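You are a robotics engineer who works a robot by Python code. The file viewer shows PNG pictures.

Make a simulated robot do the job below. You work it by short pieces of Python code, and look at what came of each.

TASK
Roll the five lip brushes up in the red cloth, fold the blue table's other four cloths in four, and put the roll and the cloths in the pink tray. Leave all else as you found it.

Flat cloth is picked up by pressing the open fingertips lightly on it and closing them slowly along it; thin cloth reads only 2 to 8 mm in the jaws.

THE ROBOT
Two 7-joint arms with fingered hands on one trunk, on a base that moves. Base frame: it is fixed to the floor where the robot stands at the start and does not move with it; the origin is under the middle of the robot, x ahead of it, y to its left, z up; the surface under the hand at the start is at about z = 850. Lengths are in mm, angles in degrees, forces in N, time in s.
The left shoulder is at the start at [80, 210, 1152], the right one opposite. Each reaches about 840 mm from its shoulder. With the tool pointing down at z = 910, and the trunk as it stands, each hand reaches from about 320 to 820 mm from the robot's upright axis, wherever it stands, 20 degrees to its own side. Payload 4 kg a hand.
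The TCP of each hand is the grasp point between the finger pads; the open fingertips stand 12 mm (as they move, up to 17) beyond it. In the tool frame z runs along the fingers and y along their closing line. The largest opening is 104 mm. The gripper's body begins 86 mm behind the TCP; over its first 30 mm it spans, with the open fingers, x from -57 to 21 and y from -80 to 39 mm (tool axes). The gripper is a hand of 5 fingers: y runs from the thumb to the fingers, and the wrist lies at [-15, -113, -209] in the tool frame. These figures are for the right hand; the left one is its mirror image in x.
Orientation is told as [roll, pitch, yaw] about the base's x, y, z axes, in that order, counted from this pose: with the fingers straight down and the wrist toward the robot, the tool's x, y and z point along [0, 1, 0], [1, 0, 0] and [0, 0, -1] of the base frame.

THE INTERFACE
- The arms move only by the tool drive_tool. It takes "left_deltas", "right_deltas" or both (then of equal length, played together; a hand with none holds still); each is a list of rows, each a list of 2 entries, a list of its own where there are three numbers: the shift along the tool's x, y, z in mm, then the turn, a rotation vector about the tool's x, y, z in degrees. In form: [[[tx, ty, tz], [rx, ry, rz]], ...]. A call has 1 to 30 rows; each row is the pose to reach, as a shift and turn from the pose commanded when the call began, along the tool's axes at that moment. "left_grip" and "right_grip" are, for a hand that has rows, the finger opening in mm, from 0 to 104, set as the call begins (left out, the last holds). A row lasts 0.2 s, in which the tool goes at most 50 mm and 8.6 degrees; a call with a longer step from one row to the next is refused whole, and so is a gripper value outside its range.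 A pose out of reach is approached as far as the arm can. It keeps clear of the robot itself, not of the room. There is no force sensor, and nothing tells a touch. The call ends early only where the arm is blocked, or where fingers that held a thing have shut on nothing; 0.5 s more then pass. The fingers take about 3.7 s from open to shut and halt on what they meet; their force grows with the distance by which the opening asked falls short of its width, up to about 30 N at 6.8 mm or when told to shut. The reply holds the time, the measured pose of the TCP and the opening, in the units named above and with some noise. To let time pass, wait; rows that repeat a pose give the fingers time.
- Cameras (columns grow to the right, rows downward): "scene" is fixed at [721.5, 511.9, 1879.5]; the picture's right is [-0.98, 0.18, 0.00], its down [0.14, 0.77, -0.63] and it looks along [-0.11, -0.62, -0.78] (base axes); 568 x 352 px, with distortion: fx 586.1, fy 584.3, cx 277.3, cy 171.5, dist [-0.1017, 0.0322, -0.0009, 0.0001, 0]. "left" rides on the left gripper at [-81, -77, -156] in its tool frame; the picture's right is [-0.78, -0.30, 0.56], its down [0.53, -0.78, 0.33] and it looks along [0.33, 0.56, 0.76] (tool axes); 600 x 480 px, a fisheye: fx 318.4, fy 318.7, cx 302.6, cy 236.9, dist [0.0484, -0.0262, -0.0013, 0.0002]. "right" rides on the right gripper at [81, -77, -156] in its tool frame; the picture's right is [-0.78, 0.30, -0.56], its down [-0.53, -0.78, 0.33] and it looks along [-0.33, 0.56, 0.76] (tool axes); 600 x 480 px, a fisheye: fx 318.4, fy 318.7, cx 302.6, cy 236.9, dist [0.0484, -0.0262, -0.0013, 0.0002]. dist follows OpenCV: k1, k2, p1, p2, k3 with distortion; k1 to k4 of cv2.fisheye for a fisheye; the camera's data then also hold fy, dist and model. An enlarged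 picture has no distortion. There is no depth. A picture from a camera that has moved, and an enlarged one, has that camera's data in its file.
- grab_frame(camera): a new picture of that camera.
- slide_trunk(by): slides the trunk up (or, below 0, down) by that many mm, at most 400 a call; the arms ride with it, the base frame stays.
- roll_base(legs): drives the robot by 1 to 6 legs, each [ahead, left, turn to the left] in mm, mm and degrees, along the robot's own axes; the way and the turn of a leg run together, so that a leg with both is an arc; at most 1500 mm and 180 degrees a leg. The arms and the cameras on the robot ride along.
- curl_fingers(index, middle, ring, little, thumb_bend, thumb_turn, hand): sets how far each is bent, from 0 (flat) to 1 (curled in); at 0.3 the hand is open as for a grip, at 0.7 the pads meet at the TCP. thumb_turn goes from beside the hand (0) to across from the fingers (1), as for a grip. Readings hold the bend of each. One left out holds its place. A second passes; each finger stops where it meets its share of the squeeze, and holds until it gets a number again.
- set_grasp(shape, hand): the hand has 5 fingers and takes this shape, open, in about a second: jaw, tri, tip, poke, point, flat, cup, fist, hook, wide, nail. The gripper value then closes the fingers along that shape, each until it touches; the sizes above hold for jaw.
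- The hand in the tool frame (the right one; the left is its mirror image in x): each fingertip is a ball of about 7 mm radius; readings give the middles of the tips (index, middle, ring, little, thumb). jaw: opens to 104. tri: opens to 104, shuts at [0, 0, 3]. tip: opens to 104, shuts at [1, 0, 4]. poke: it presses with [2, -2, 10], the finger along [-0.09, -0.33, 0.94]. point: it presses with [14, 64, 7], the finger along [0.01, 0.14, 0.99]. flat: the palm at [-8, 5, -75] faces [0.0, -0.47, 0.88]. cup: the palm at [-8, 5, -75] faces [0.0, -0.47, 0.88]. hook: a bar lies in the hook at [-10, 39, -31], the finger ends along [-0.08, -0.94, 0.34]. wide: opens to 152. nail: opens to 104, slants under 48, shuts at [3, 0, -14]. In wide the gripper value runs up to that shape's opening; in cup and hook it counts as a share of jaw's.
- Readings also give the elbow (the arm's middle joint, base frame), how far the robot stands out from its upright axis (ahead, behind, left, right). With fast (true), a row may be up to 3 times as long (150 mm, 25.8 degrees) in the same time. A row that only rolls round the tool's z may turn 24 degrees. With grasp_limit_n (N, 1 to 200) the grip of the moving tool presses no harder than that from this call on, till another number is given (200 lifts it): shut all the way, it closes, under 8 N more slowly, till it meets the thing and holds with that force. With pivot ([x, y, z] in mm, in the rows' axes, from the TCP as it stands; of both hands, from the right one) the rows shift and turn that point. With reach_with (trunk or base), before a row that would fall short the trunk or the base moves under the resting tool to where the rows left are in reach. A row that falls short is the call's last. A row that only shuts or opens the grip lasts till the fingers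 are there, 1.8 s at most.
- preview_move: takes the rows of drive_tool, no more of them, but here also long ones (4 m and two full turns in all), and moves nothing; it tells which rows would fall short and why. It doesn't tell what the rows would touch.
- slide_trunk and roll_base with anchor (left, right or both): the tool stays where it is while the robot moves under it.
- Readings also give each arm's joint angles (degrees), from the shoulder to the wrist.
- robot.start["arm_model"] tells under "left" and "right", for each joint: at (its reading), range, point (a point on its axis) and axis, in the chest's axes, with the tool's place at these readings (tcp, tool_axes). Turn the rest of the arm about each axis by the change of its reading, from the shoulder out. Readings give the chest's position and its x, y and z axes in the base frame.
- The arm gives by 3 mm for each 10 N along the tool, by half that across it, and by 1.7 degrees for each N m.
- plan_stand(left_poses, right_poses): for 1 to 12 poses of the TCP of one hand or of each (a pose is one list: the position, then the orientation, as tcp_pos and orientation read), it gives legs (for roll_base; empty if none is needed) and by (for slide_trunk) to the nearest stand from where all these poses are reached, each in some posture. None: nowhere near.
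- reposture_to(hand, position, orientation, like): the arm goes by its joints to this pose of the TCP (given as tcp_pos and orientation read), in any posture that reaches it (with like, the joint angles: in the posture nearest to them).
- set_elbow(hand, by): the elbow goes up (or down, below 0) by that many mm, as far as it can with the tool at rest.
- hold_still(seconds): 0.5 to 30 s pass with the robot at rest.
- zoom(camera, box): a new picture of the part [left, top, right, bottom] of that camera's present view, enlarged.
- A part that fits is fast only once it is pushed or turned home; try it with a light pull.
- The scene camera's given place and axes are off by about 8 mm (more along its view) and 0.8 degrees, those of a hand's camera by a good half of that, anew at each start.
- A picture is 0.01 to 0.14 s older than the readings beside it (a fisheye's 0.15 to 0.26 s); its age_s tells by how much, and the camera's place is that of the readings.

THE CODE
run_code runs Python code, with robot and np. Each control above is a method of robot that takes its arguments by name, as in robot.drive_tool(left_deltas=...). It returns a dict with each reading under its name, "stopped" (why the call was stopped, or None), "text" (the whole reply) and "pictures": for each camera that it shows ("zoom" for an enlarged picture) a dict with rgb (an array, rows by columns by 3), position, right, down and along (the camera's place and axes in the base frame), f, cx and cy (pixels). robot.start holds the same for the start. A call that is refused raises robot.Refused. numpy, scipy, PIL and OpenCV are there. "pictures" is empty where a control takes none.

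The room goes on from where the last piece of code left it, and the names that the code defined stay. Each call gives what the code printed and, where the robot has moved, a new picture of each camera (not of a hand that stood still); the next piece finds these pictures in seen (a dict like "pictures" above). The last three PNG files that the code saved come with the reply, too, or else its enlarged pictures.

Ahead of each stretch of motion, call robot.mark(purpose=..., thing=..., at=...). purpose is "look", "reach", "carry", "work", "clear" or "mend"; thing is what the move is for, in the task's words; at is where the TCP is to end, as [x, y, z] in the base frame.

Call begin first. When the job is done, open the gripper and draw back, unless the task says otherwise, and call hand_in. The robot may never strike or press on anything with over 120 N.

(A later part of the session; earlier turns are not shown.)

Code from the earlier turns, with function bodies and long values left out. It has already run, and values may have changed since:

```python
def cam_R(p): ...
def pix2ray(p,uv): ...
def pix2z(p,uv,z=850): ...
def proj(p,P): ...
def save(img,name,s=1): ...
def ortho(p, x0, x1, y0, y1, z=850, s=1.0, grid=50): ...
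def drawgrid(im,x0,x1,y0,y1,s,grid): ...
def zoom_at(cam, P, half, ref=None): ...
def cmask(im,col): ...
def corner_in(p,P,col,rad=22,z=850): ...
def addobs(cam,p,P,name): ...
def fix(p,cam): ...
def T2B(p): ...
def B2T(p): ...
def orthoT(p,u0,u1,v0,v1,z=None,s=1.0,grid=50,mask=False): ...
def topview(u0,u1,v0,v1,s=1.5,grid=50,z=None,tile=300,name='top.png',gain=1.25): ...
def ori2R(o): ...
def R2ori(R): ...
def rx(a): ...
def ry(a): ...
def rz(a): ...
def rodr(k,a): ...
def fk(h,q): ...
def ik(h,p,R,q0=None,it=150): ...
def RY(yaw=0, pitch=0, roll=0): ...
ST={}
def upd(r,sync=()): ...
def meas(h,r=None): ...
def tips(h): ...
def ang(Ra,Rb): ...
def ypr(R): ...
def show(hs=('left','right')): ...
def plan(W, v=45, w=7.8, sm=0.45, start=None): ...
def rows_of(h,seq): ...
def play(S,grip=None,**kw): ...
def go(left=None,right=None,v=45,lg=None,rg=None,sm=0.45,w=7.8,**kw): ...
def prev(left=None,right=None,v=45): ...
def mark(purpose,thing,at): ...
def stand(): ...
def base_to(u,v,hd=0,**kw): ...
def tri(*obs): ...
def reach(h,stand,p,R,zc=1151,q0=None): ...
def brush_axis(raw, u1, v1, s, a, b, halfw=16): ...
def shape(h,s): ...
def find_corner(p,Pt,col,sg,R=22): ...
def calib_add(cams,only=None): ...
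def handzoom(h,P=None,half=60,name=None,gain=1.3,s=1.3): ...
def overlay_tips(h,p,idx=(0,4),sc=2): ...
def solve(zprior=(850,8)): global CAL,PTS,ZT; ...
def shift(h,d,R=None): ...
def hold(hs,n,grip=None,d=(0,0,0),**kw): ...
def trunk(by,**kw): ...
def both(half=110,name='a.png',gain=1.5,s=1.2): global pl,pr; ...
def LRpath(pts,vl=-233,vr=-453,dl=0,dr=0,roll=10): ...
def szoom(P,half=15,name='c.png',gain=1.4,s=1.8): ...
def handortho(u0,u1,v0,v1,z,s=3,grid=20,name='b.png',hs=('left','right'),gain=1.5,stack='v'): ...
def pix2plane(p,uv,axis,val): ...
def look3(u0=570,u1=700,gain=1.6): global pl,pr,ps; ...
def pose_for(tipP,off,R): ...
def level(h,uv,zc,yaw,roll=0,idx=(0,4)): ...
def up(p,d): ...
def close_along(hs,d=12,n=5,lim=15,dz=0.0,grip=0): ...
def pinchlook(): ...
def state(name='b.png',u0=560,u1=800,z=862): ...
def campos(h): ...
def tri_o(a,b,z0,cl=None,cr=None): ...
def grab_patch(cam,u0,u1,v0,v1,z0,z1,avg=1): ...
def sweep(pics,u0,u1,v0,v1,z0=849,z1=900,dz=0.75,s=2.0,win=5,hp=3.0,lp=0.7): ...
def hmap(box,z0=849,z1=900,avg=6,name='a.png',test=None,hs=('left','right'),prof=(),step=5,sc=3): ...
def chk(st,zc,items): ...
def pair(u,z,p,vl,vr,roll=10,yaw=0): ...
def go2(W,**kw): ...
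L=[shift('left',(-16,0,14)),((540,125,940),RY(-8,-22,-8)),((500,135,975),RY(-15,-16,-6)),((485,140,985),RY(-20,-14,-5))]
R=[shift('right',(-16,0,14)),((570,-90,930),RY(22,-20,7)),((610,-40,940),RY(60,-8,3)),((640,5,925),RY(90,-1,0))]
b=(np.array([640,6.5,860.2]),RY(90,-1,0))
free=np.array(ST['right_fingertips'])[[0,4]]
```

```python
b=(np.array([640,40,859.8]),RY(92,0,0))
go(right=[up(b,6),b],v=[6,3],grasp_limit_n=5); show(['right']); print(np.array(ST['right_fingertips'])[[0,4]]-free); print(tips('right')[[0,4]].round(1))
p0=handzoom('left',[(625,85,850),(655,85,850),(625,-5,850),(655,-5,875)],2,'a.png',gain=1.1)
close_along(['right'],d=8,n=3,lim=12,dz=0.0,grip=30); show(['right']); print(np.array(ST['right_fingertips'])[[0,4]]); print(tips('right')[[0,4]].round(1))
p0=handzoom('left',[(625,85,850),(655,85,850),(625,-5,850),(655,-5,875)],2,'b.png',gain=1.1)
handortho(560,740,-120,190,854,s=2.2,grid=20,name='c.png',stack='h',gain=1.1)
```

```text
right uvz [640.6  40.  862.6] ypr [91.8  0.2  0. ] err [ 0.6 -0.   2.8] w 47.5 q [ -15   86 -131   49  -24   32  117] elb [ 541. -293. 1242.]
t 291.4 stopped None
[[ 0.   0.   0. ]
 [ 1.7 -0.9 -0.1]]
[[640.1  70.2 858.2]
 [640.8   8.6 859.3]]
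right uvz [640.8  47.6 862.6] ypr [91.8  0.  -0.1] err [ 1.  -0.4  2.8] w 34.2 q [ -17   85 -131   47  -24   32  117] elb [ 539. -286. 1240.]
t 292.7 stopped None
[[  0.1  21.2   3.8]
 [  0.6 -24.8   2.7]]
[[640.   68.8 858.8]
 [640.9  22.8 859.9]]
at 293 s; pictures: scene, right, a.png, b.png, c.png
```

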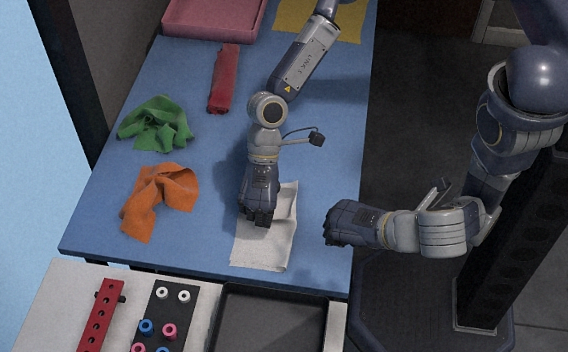

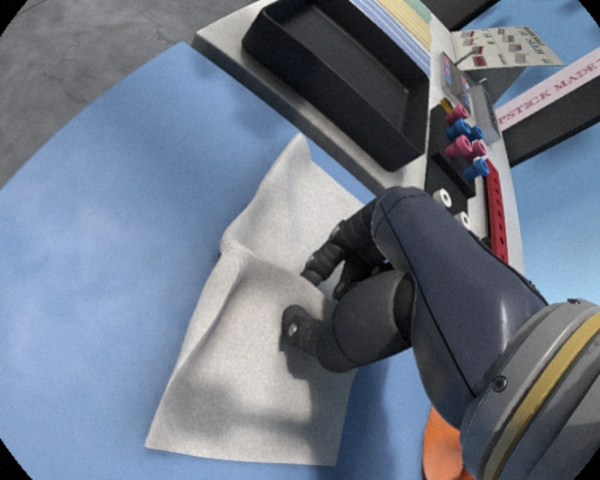

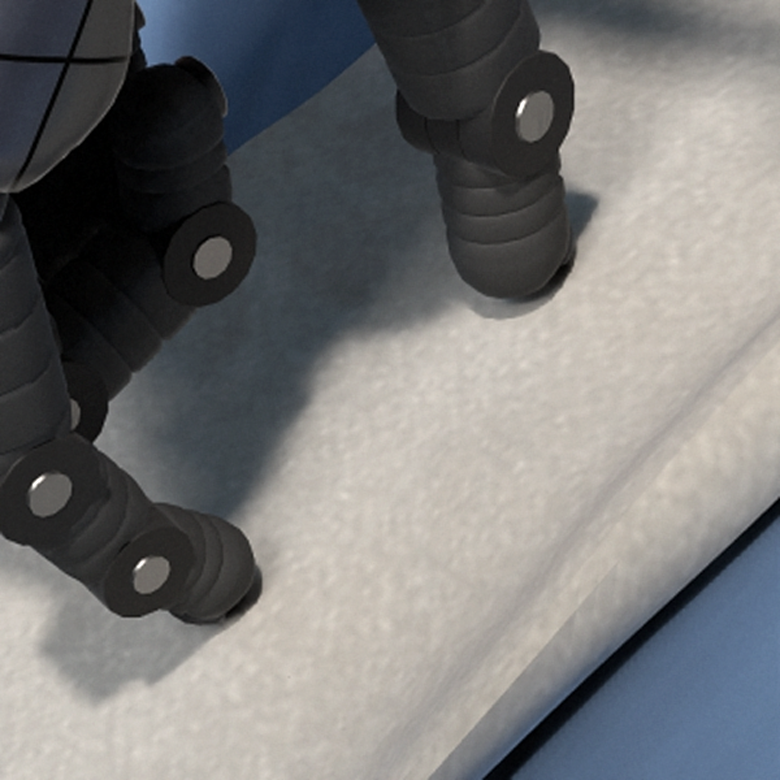

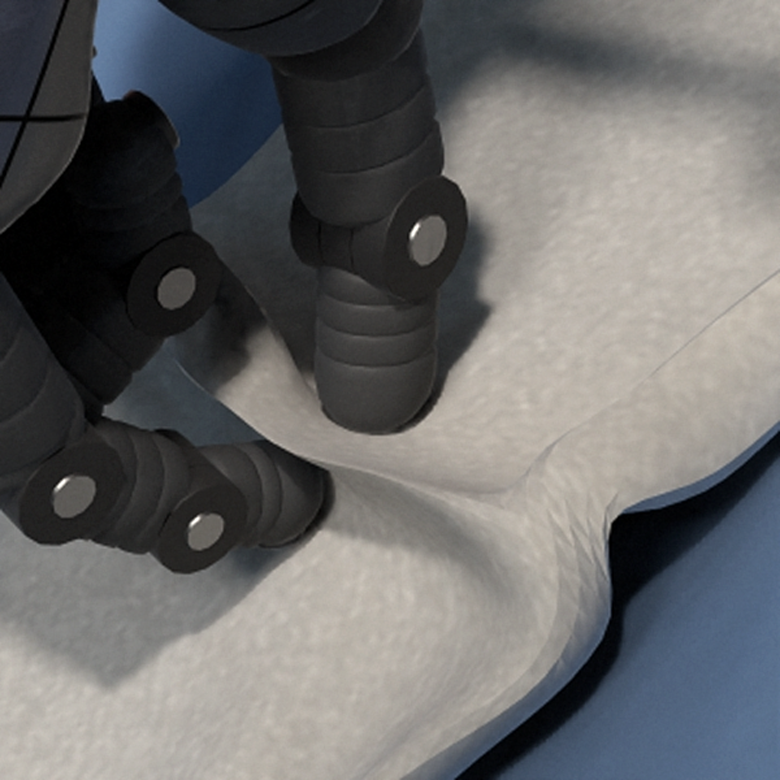

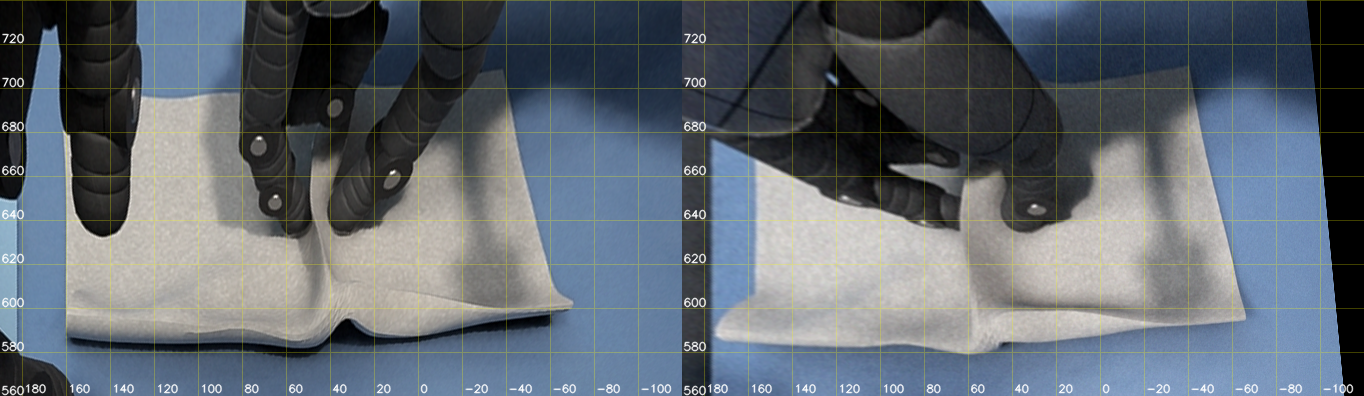

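```python
close_along(['right'],d=7,n=3,lim=10,dz=0.5,grip=0); show(['right']); print(tips('right')[[0,4]].round(1))
p0=handzoom('left',[(600,85,850),(700,85,850),(600,15,850),(700,15,885)],2,'b.png',gain=1.1)
mark('work','fold the white cloth in four',(640,70,910))
go(right=[shift('right',(0,3,20)),((640,72,915),RY(92,-3,0))],v=[10,16]); show(['right'])
p0=handzoom('left',[(570,160,850),(710,160,850),(570,-20,850),(710,-20,915)],2,'a.png',gain=1.1)
szoom([(560,170,850),(720,170,850),(560,-50,850),(720,-50,920)],10,'c.png',gain=1.1)
```

```text
right uvz [640.3  54.3 862.2] ypr [91.8  0.   0. ] err [ 0.8 -0.7  1.9] w 10.4 q [ -18   85 -131   46  -24   32  117] elb [ 538. -281. 1238.]
t 294.4 stopped None
[[636.3  60.1 859.8]
 [640.   44.9 860.4]]
right uvz [639.9  71.4 915.6] ypr [91.9 -3.2  0.3] err [-0.1 -0.6  0.6] w 7.4 q [ -17   91 -128   50  -23   33  119] elb [ 539. -287. 1267.]
t 296.0 stopped None
at 296 s; pictures: scene, right, b.png, a.png, c.png
```

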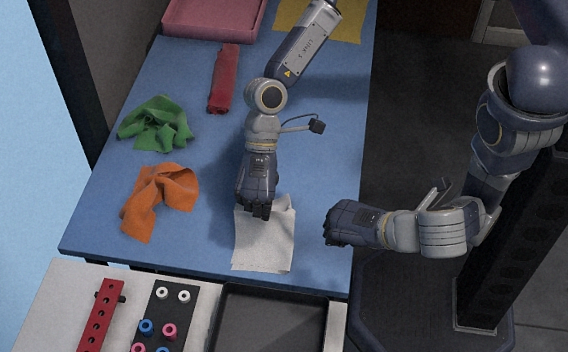

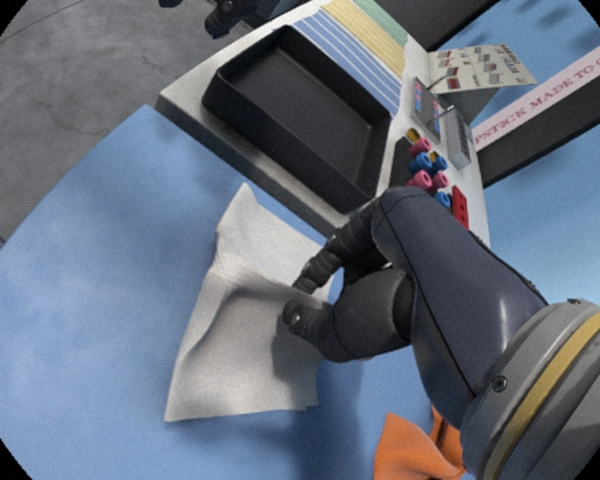

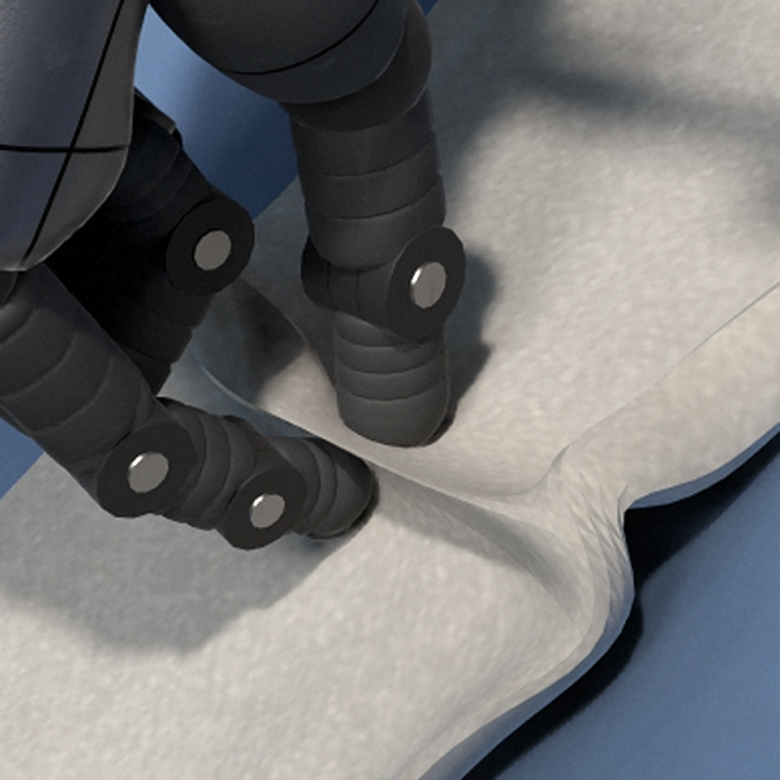

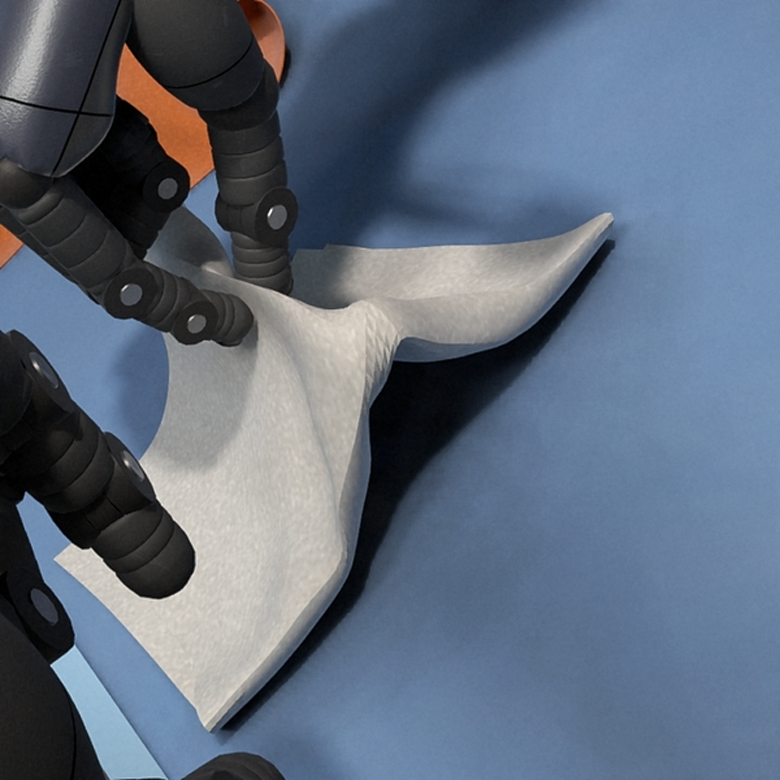

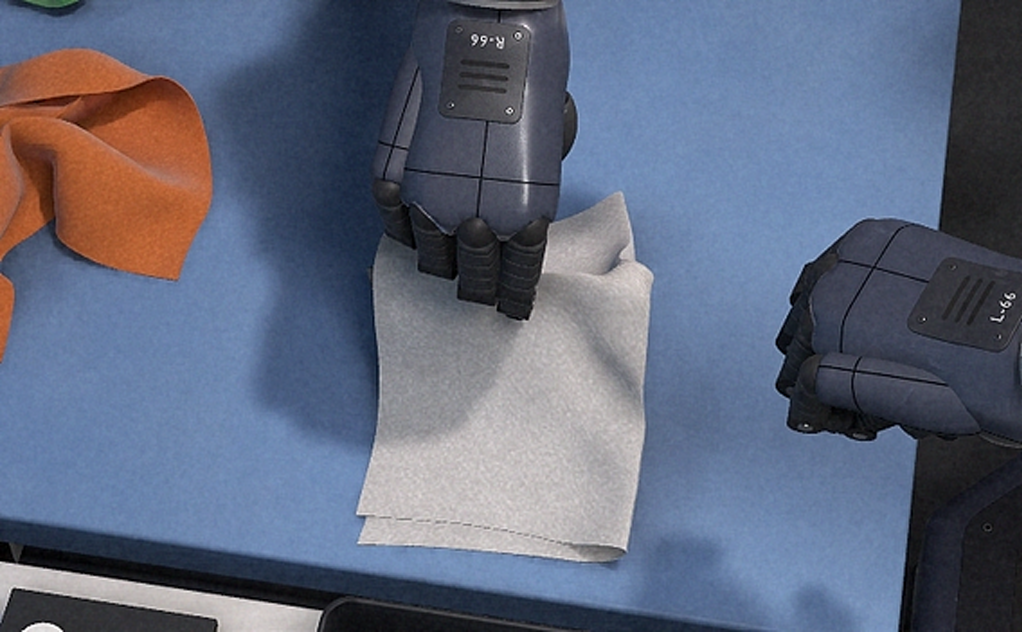

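```python
R=[((640,88,955),RY(92,-8,0)),((640,118,987),RY(92,-16,0))]
prev(right=R+[((640,85,980),RY(92,-25,0)),((640,-20,878),RY(92,-30,0))])
go(right=R,v=[20,16]); show(['right'])
p0=handzoom('left',[(570,170,850),(710,170,850),(570,60,850),(710,60,990)],2,'a.png',gain=1.1)
p0=handzoom('right',[(570,170,850),(710,170,850),(570,60,850),(710,60,850),(580,118,990)],2,'b.png',gain=1.1)
szoom([(560,170,850),(720,170,850),(560,60,850),(720,60,990)],10,'c.png',gain=1.1)
```

```text
every row is in reach
right fingertips at the last pose, as now bent (base frame): [[594.0, -232.0, 878.0], [592.0, -271.0, 928.0], [607.0, -281.0, 933.0], [617.0, -288.0, 936.0], [591.0, -245.0, 872.0]]
right uvz [640.2 117.5 987.6] ypr [ 91.9 -16.2   0.2] err [ 0.2 -0.5  0.6] w 7.4 q [ -14   92 -118   52  -19   31  114] elb [ 543. -305. 1268.]
t 297.9 stopped None
at 299 s; pictures: scene, right, a.png, b.png, c.png
```

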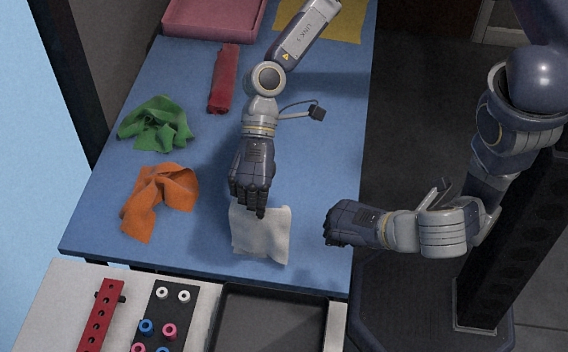

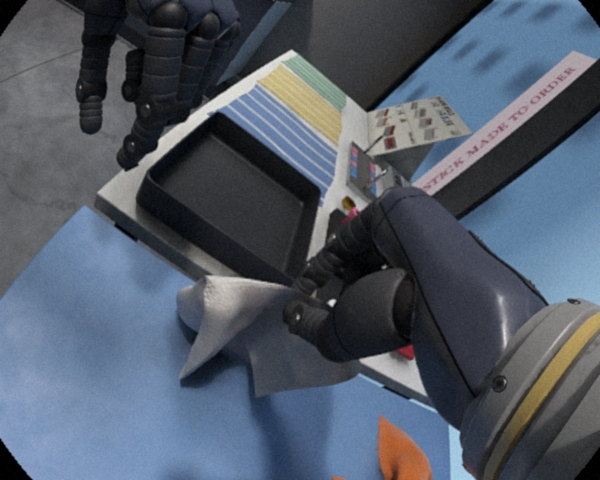

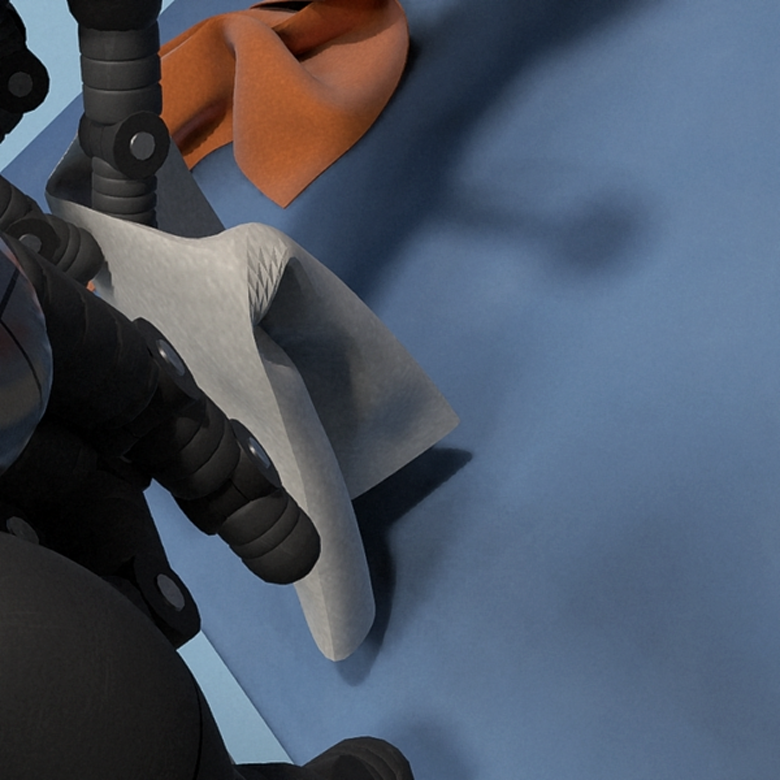

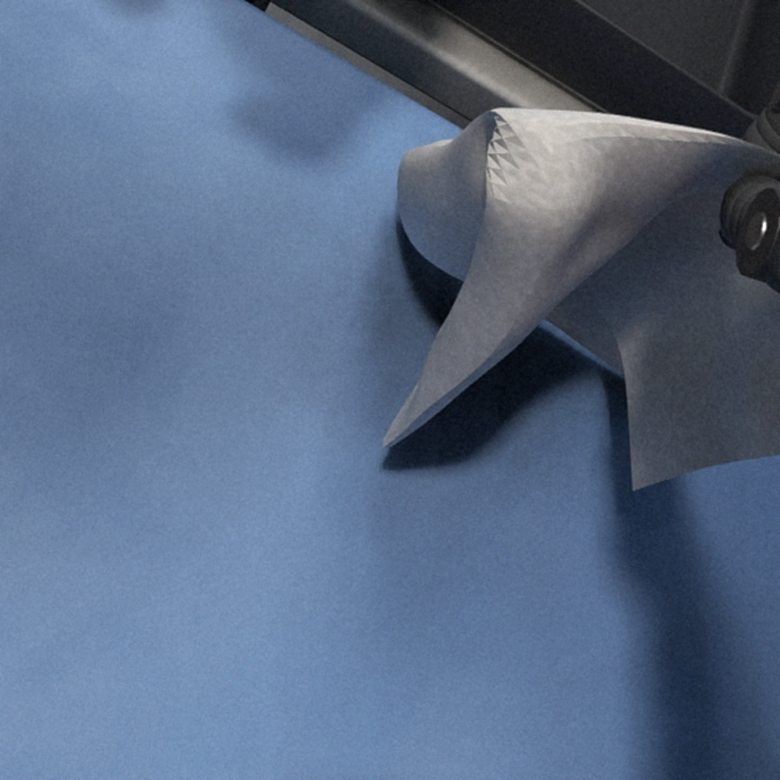

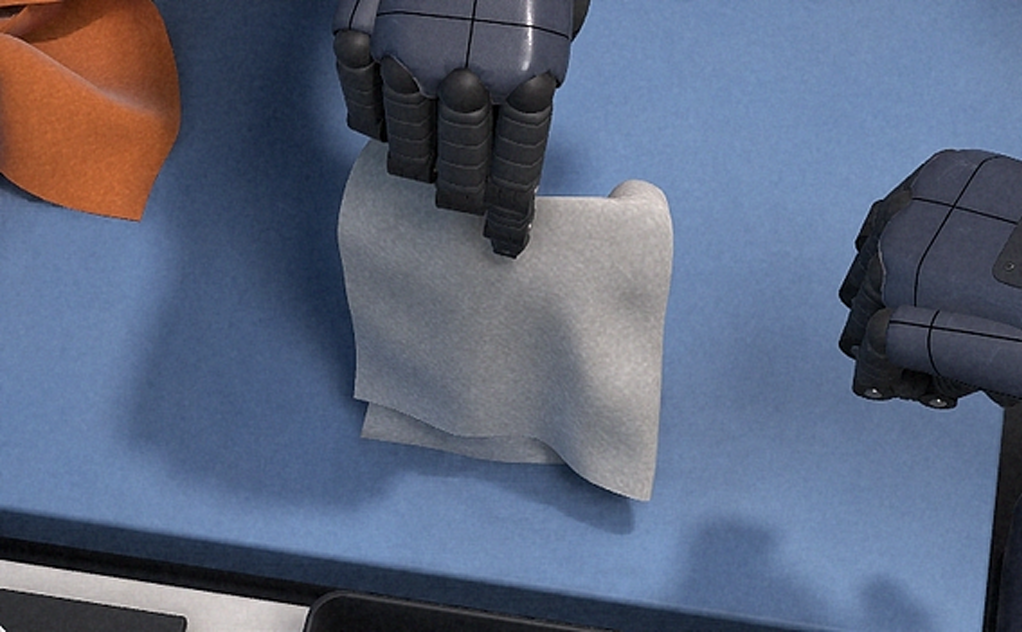

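```python
R=[((640,92,980),RY(92,-27,0)),((640,55,962),RY(92,-33,0)),((640,22,938),RY(92,-35,0))]
mark('work','fold the white cloth in four',(640,-30,878))
go(right=R,v=[16,16,14]); show(['right'])
p0=handzoom('left',[(570,130,850),(710,130,850),(570,0,850),(710,0,940)],2,'a.png',gain=1.1)
p0=handzoom('right',[(560,130,850),(710,130,850),(560,20,850),(710,20,850),(580,20,940)],2,'b.png',gain=1.1)
szoom([(560,140,850),(720,140,850),(560,0,850),(720,0,940)],10,'c.png',gain=1.1)
```

```text
right uvz [640.2  20.6 938.2] ypr [ 91.9 -35.1   0.1] err [ 0.2 -1.4  0.2] w 7.4 q [  13   68 -101   63  -19   34   81] elb [ 516. -438. 1141.]
t 300.9 stopped None
at 301 s; pictures: scene, right, a.png, b.png, c.png
```

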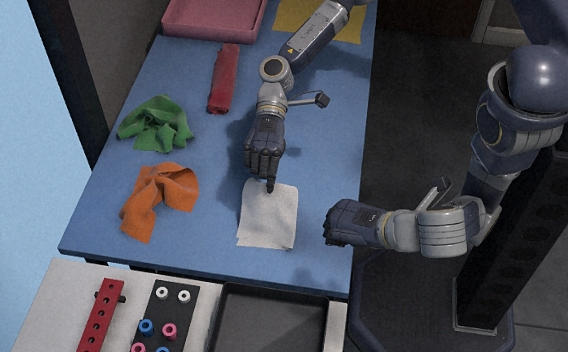

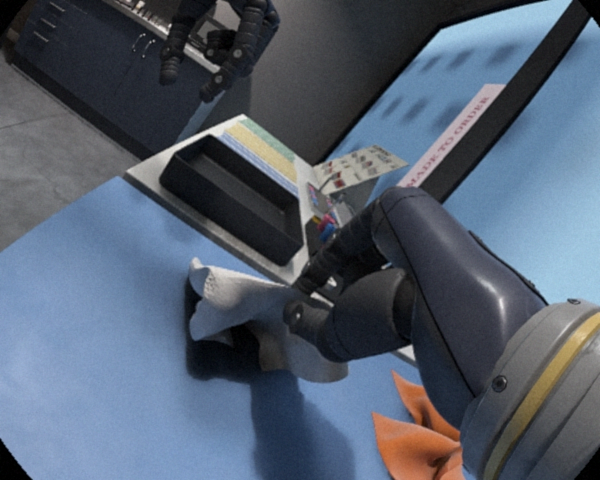

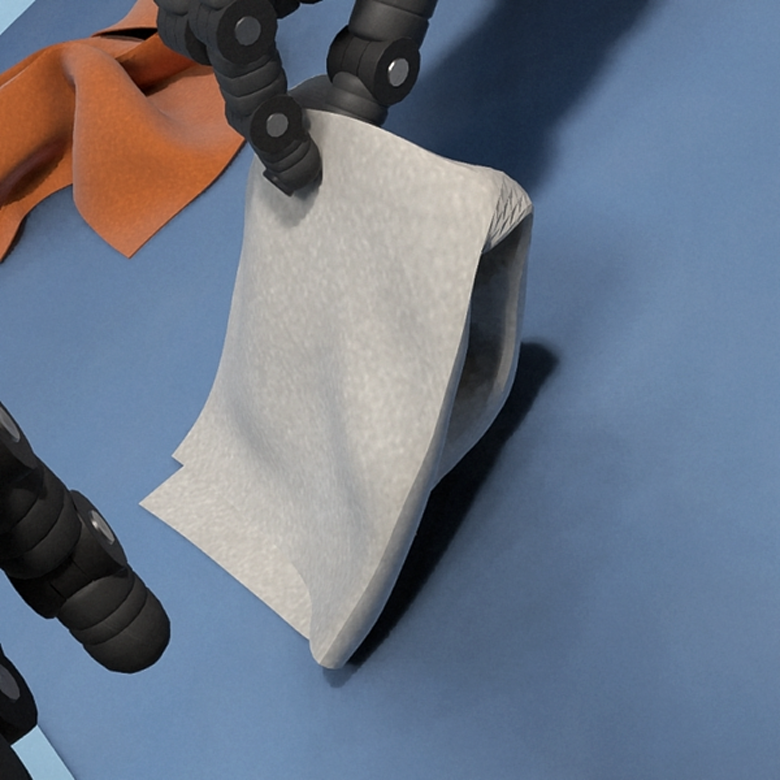

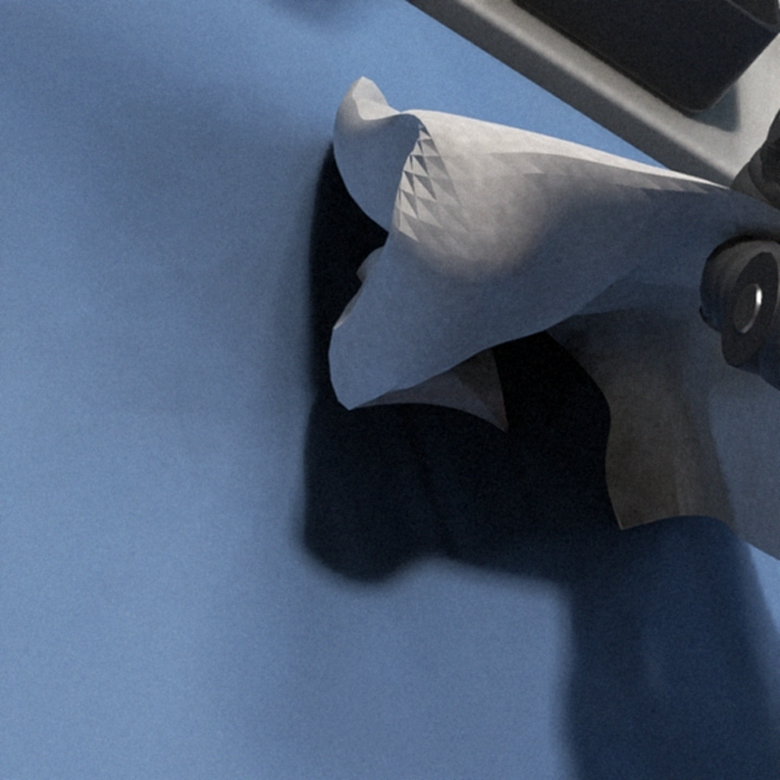

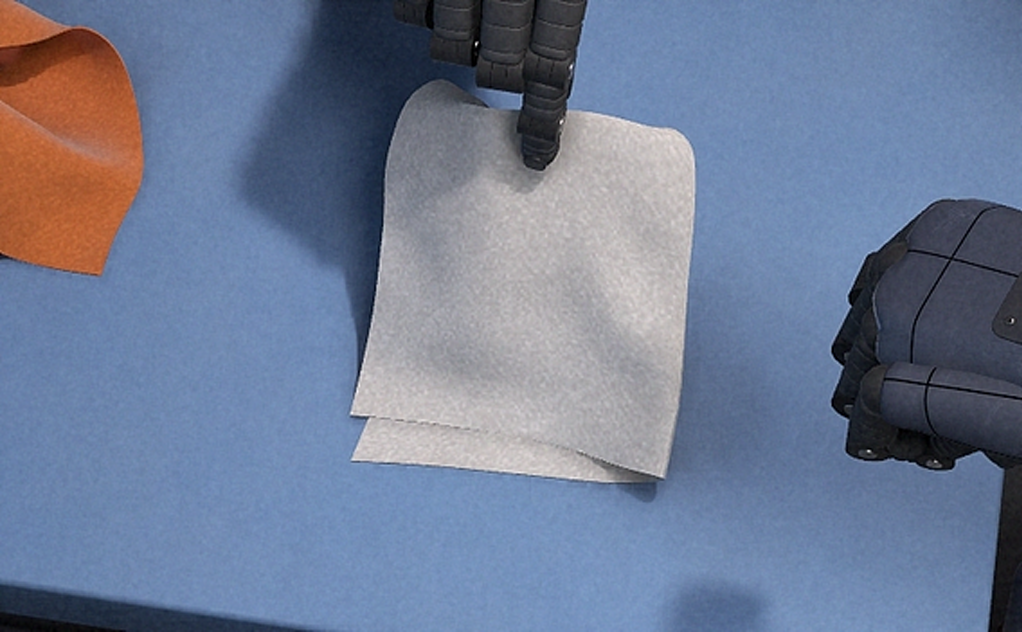

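```python
R=[((640,15,968),RY(92,-22,0)),((640,-15,992),RY(92,-8,0)),((640,-50,995),RY(92,-5,0))]
prev(right=R+[((640,0,965),RY(92,0,0)),((640,50,915),RY(92,5,0)),((640,85,885),RY(92,10,0))])
mark('mend','fold the white cloth in four',R[-1][0])
go(right=R,v=[16,16,14]); show(['right'])
p0=handzoom('left',[(570,10,850),(710,10,850),(570,-110,850),(710,-110,990)],2,'a.png',gain=1.1)
p0=handzoom('right',[(560,10,850),(710,10,850),(560,-110,850),(710,-110,850),(580,-50,990)],2,'b.png',gain=1.1)
szoom([(560,10,850),(720,10,850),(560,-110,850),(720,-50,990)],10,'c.png',gain=1.1)
```

```text
every row is in reach
right fingertips at the last pose, as now bent (base frame): [[630.0, -135.0, 881.0], [640.0, -134.0, 944.0], [656.0, -140.0, 951.0], [667.0, -145.0, 955.0], [626.0, -148.0, 885.0]]
right uvz [640.2 -51.4 994.9] ypr [92.2 -4.9 -0.1] err [ 0.2 -1.4 -0.1] w 7.4 q [   8  105 -124   76  -21   34  115] elb [ 529. -413. 1340.]
t 303.2 stopped None
at 304 s; pictures: scene, right, a.png, b.png, c.png
```

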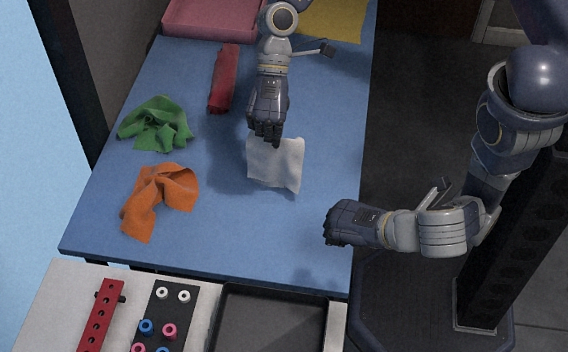

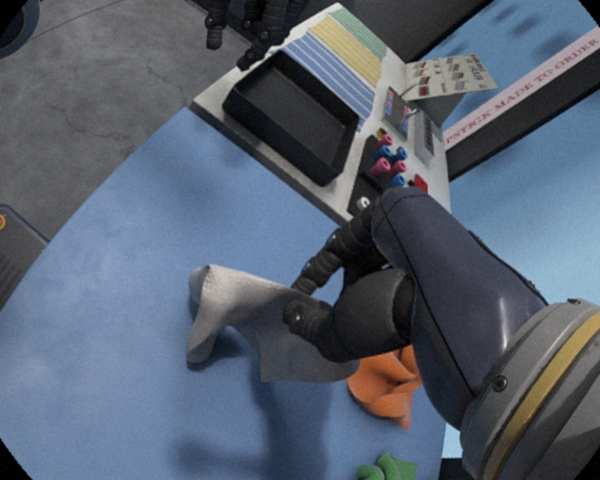

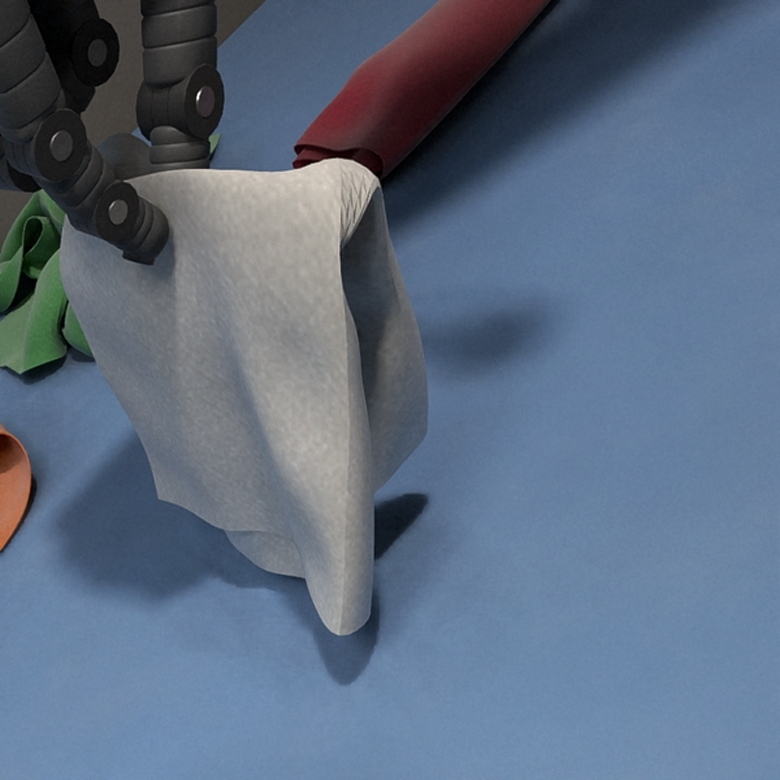

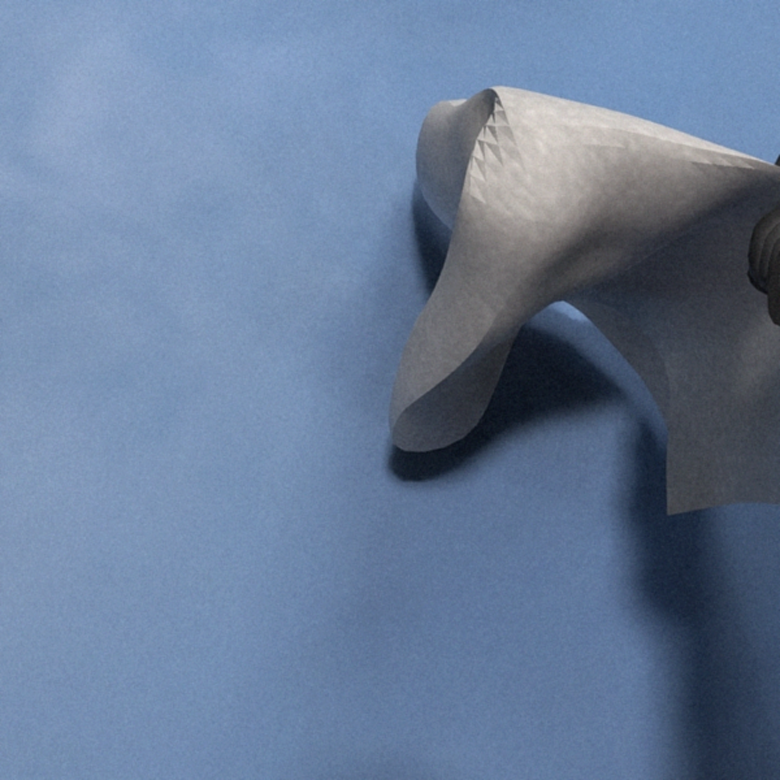

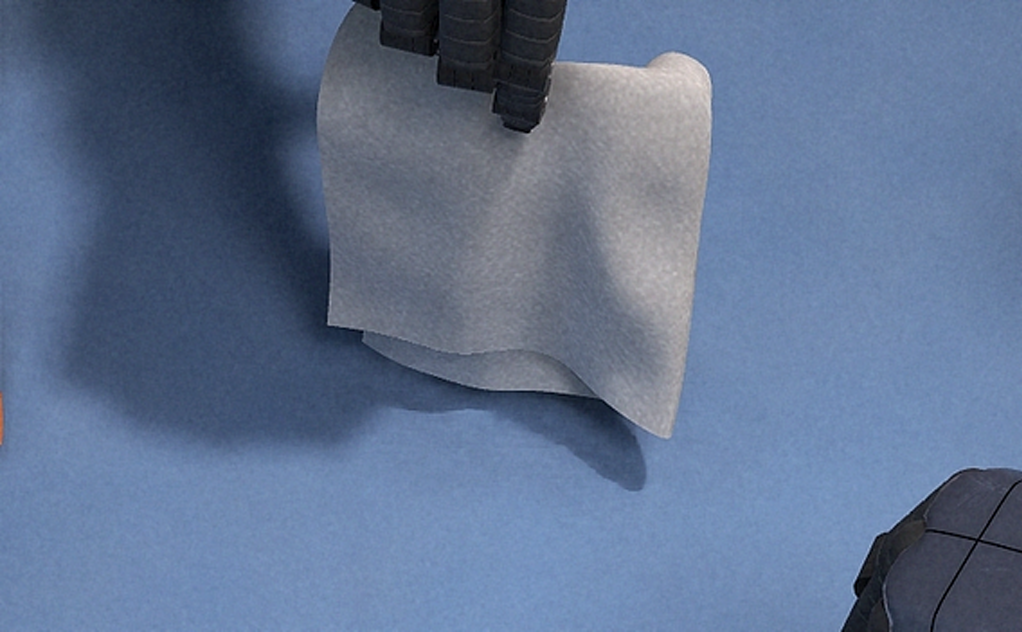

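```python
R=[((640,-28,982),RY(92,2,0)),((640,10,966),RY(92,8,0)),((640,52,940),RY(92,10,0))]
prev(right=R+[((640,85,905),RY(92,10,0)),((640,105,882),RY(92,10,0))])
mark('work','fold the white cloth in four',(640,100,882))
go(right=R,v=[16,18,16]); show(['right'])
p0=handzoom('left',[(570,80,850),(710,80,850),(570,-70,850),(710,-70,850),(640,60,950)],2,'a.png',gain=1.1)
p0=handzoom('right',[(560,70,850),(710,70,850),(560,-70,850),(710,-70,850),(580,50,950)],2,'b.png',gain=1.1)
szoom([(560,80,850),(720,80,850),(560,-70,850),(720,0,950)],10,'c.png',gain=1.1)
```

```text
every row is in reach
right fingertips at the last pose, as now bent (base frame): [[636.0, -116.0, 878.0], [647.0, -116.0, 941.0], [663.0, -122.0, 948.0], [674.0, -127.0, 952.0], [633.0, -129.0, 882.0]]
right uvz [640.   51.2 939.5] ypr [92.1 10.  -0.1] err [-0.  -0.8 -0.5] w 7.4 q [ -21   96 -129   48  -38   46  136] elb [ 531. -268. 1293.]
t 306.6 stopped None
at 307 s; pictures: scene, right, a.png, b.png, c.png
```

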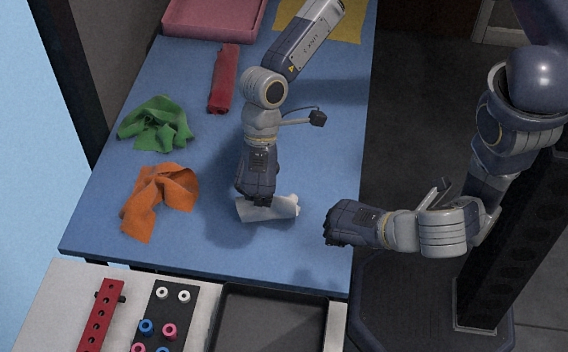

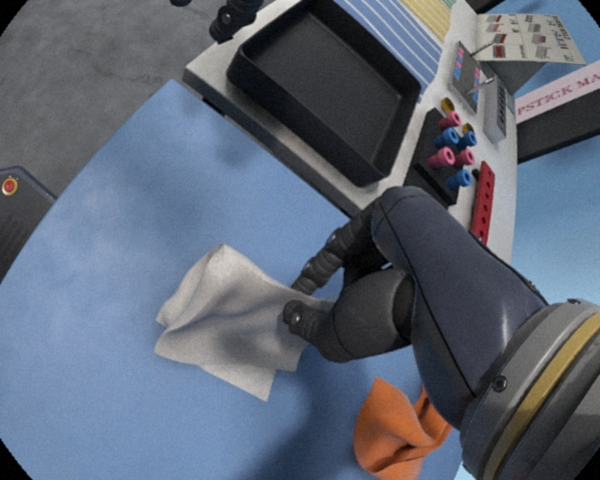

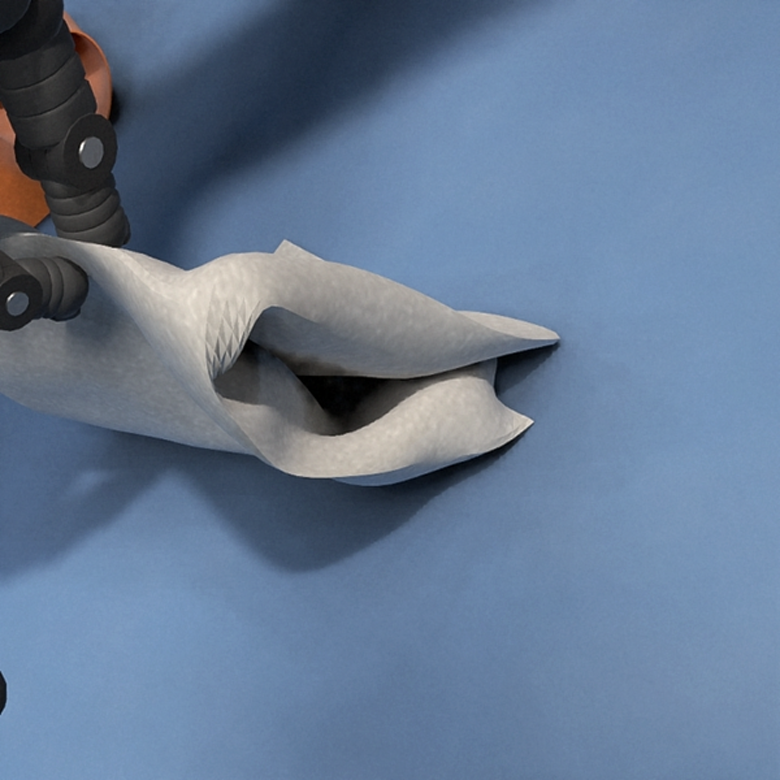

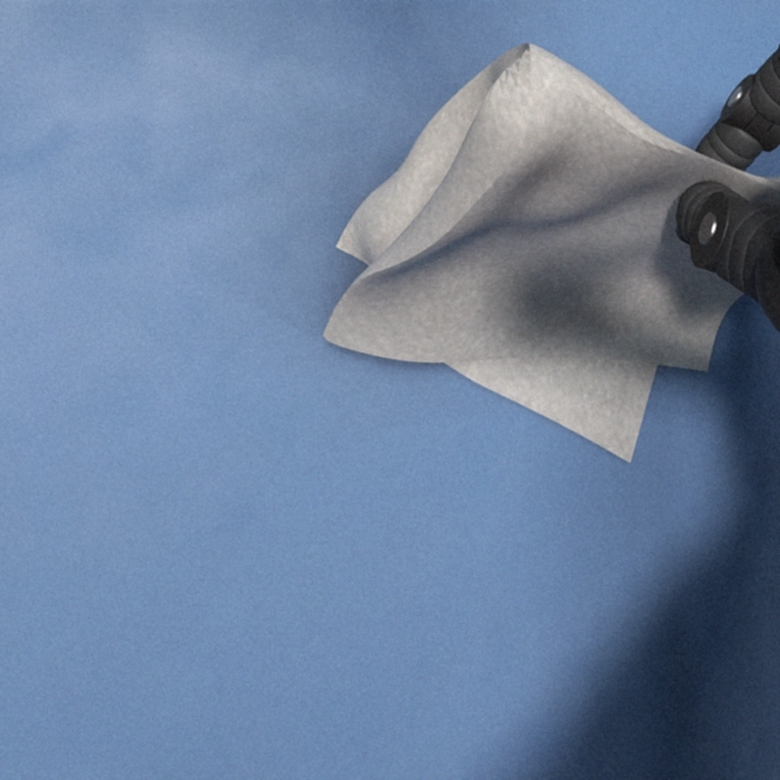

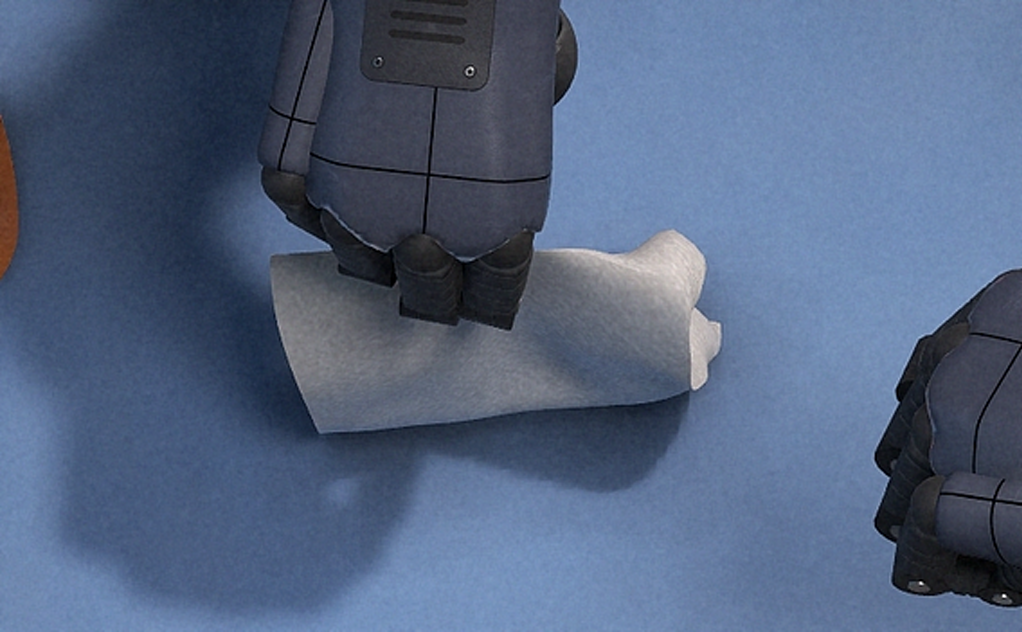

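```python
R=[((640,88,908),RY(92,10,0)),((640,114,880),RY(92,10,0))]
go(right=R,v=[16,11]); show(['right'])
p0=handzoom('left',[(570,130,850),(710,130,850),(570,-20,850),(710,-20,850),(640,110,900)],2,'a.png',gain=1.1)
p0=handzoom('right',[(560,130,850),(710,130,850),(560,-20,850),(710,-20,850),(580,110,890)],2,'b.png',gain=1.1)
szoom([(560,140,850),(720,140,850),(560,-20,850),(720,0,900)],10,'c.png',gain=1.1)
```

```text
right uvz [640.2 113.5 880.3] ypr [92.1  9.9 -0.1] err [ 0.2 -0.5  0.3] w 7.4 q [ -36   81 -123   19  -40   52  130] elb [ 498. -196. 1213.]
t 309.1 stopped None
at 309 s; pictures: scene, right, a.png, b.png, c.png
```

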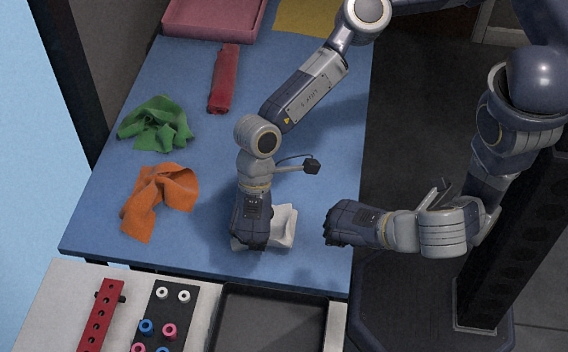

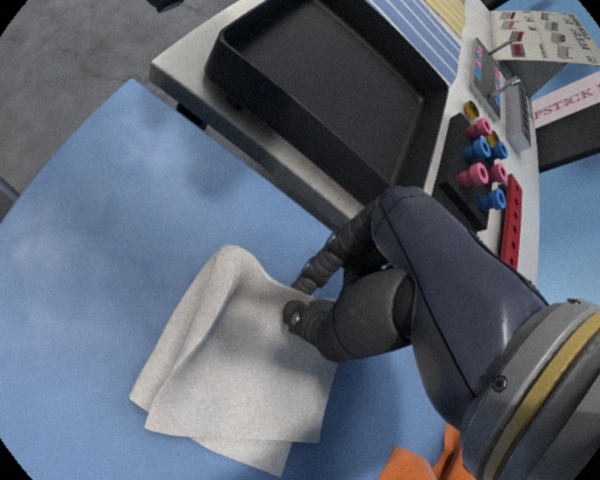

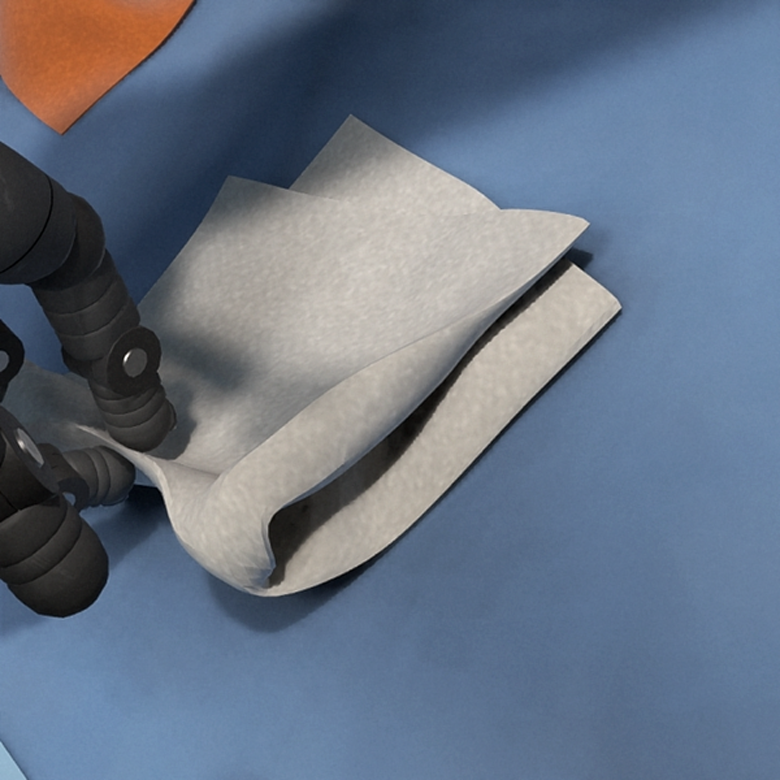

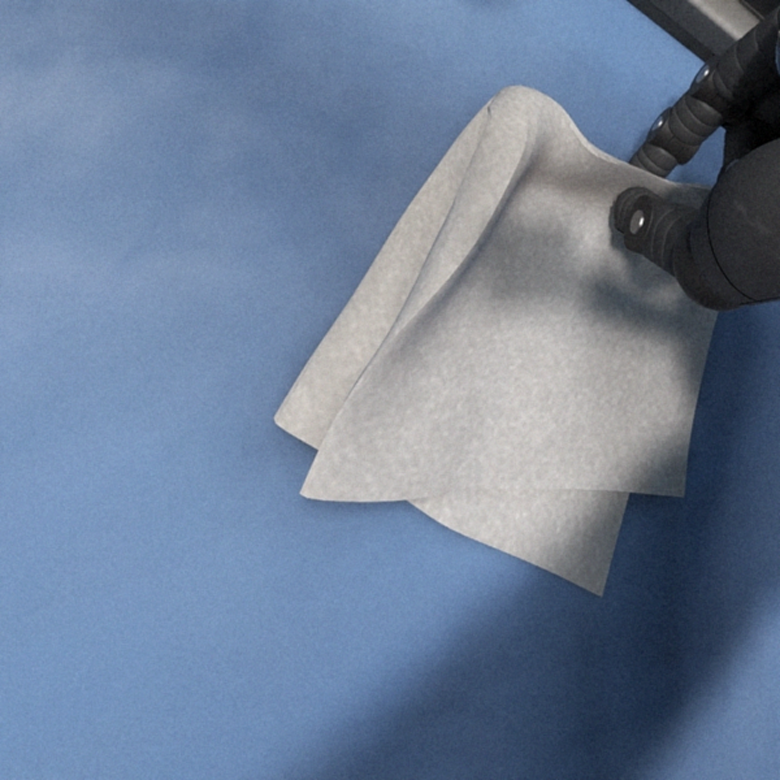

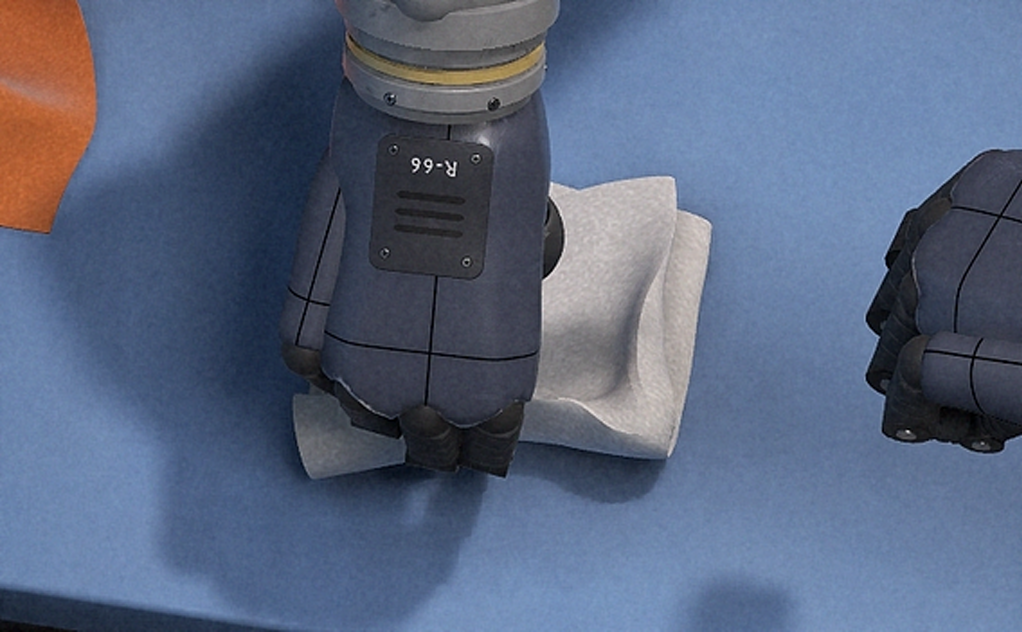

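```python
mark('clear','white cloth',(660,-60,975))
hold(['right'],4,30,d=(0,3,8),grasp_limit_n=200)
go(right=[shift('right',(0,-4,25)),((650,40,960),RY(75,0,0)),((670,-90,985),RY(40,-5,0))],v=[14,30,40]); show(['right'])
topview(540,760,-60,180,s=4,grid=20,name='top.png',gain=1.1)
p0=handzoom('left',[(570,140,850),(720,140,850),(570,-20,850),(720,-20,850),(640,110,900)],2,'a.png',gain=1.1)
```

```text
right uvz [668.5 -77.8 982.3] ypr [44.2 -4.6  0.3] err [-1.5 12.2 -2.7] w 27.4 q [ -17   34  -14   92 -164   84  173] elb [ 395. -317.  992.]
t 315.1 stopped None
at 315 s; pictures: scene, right, top.png, a.png
```

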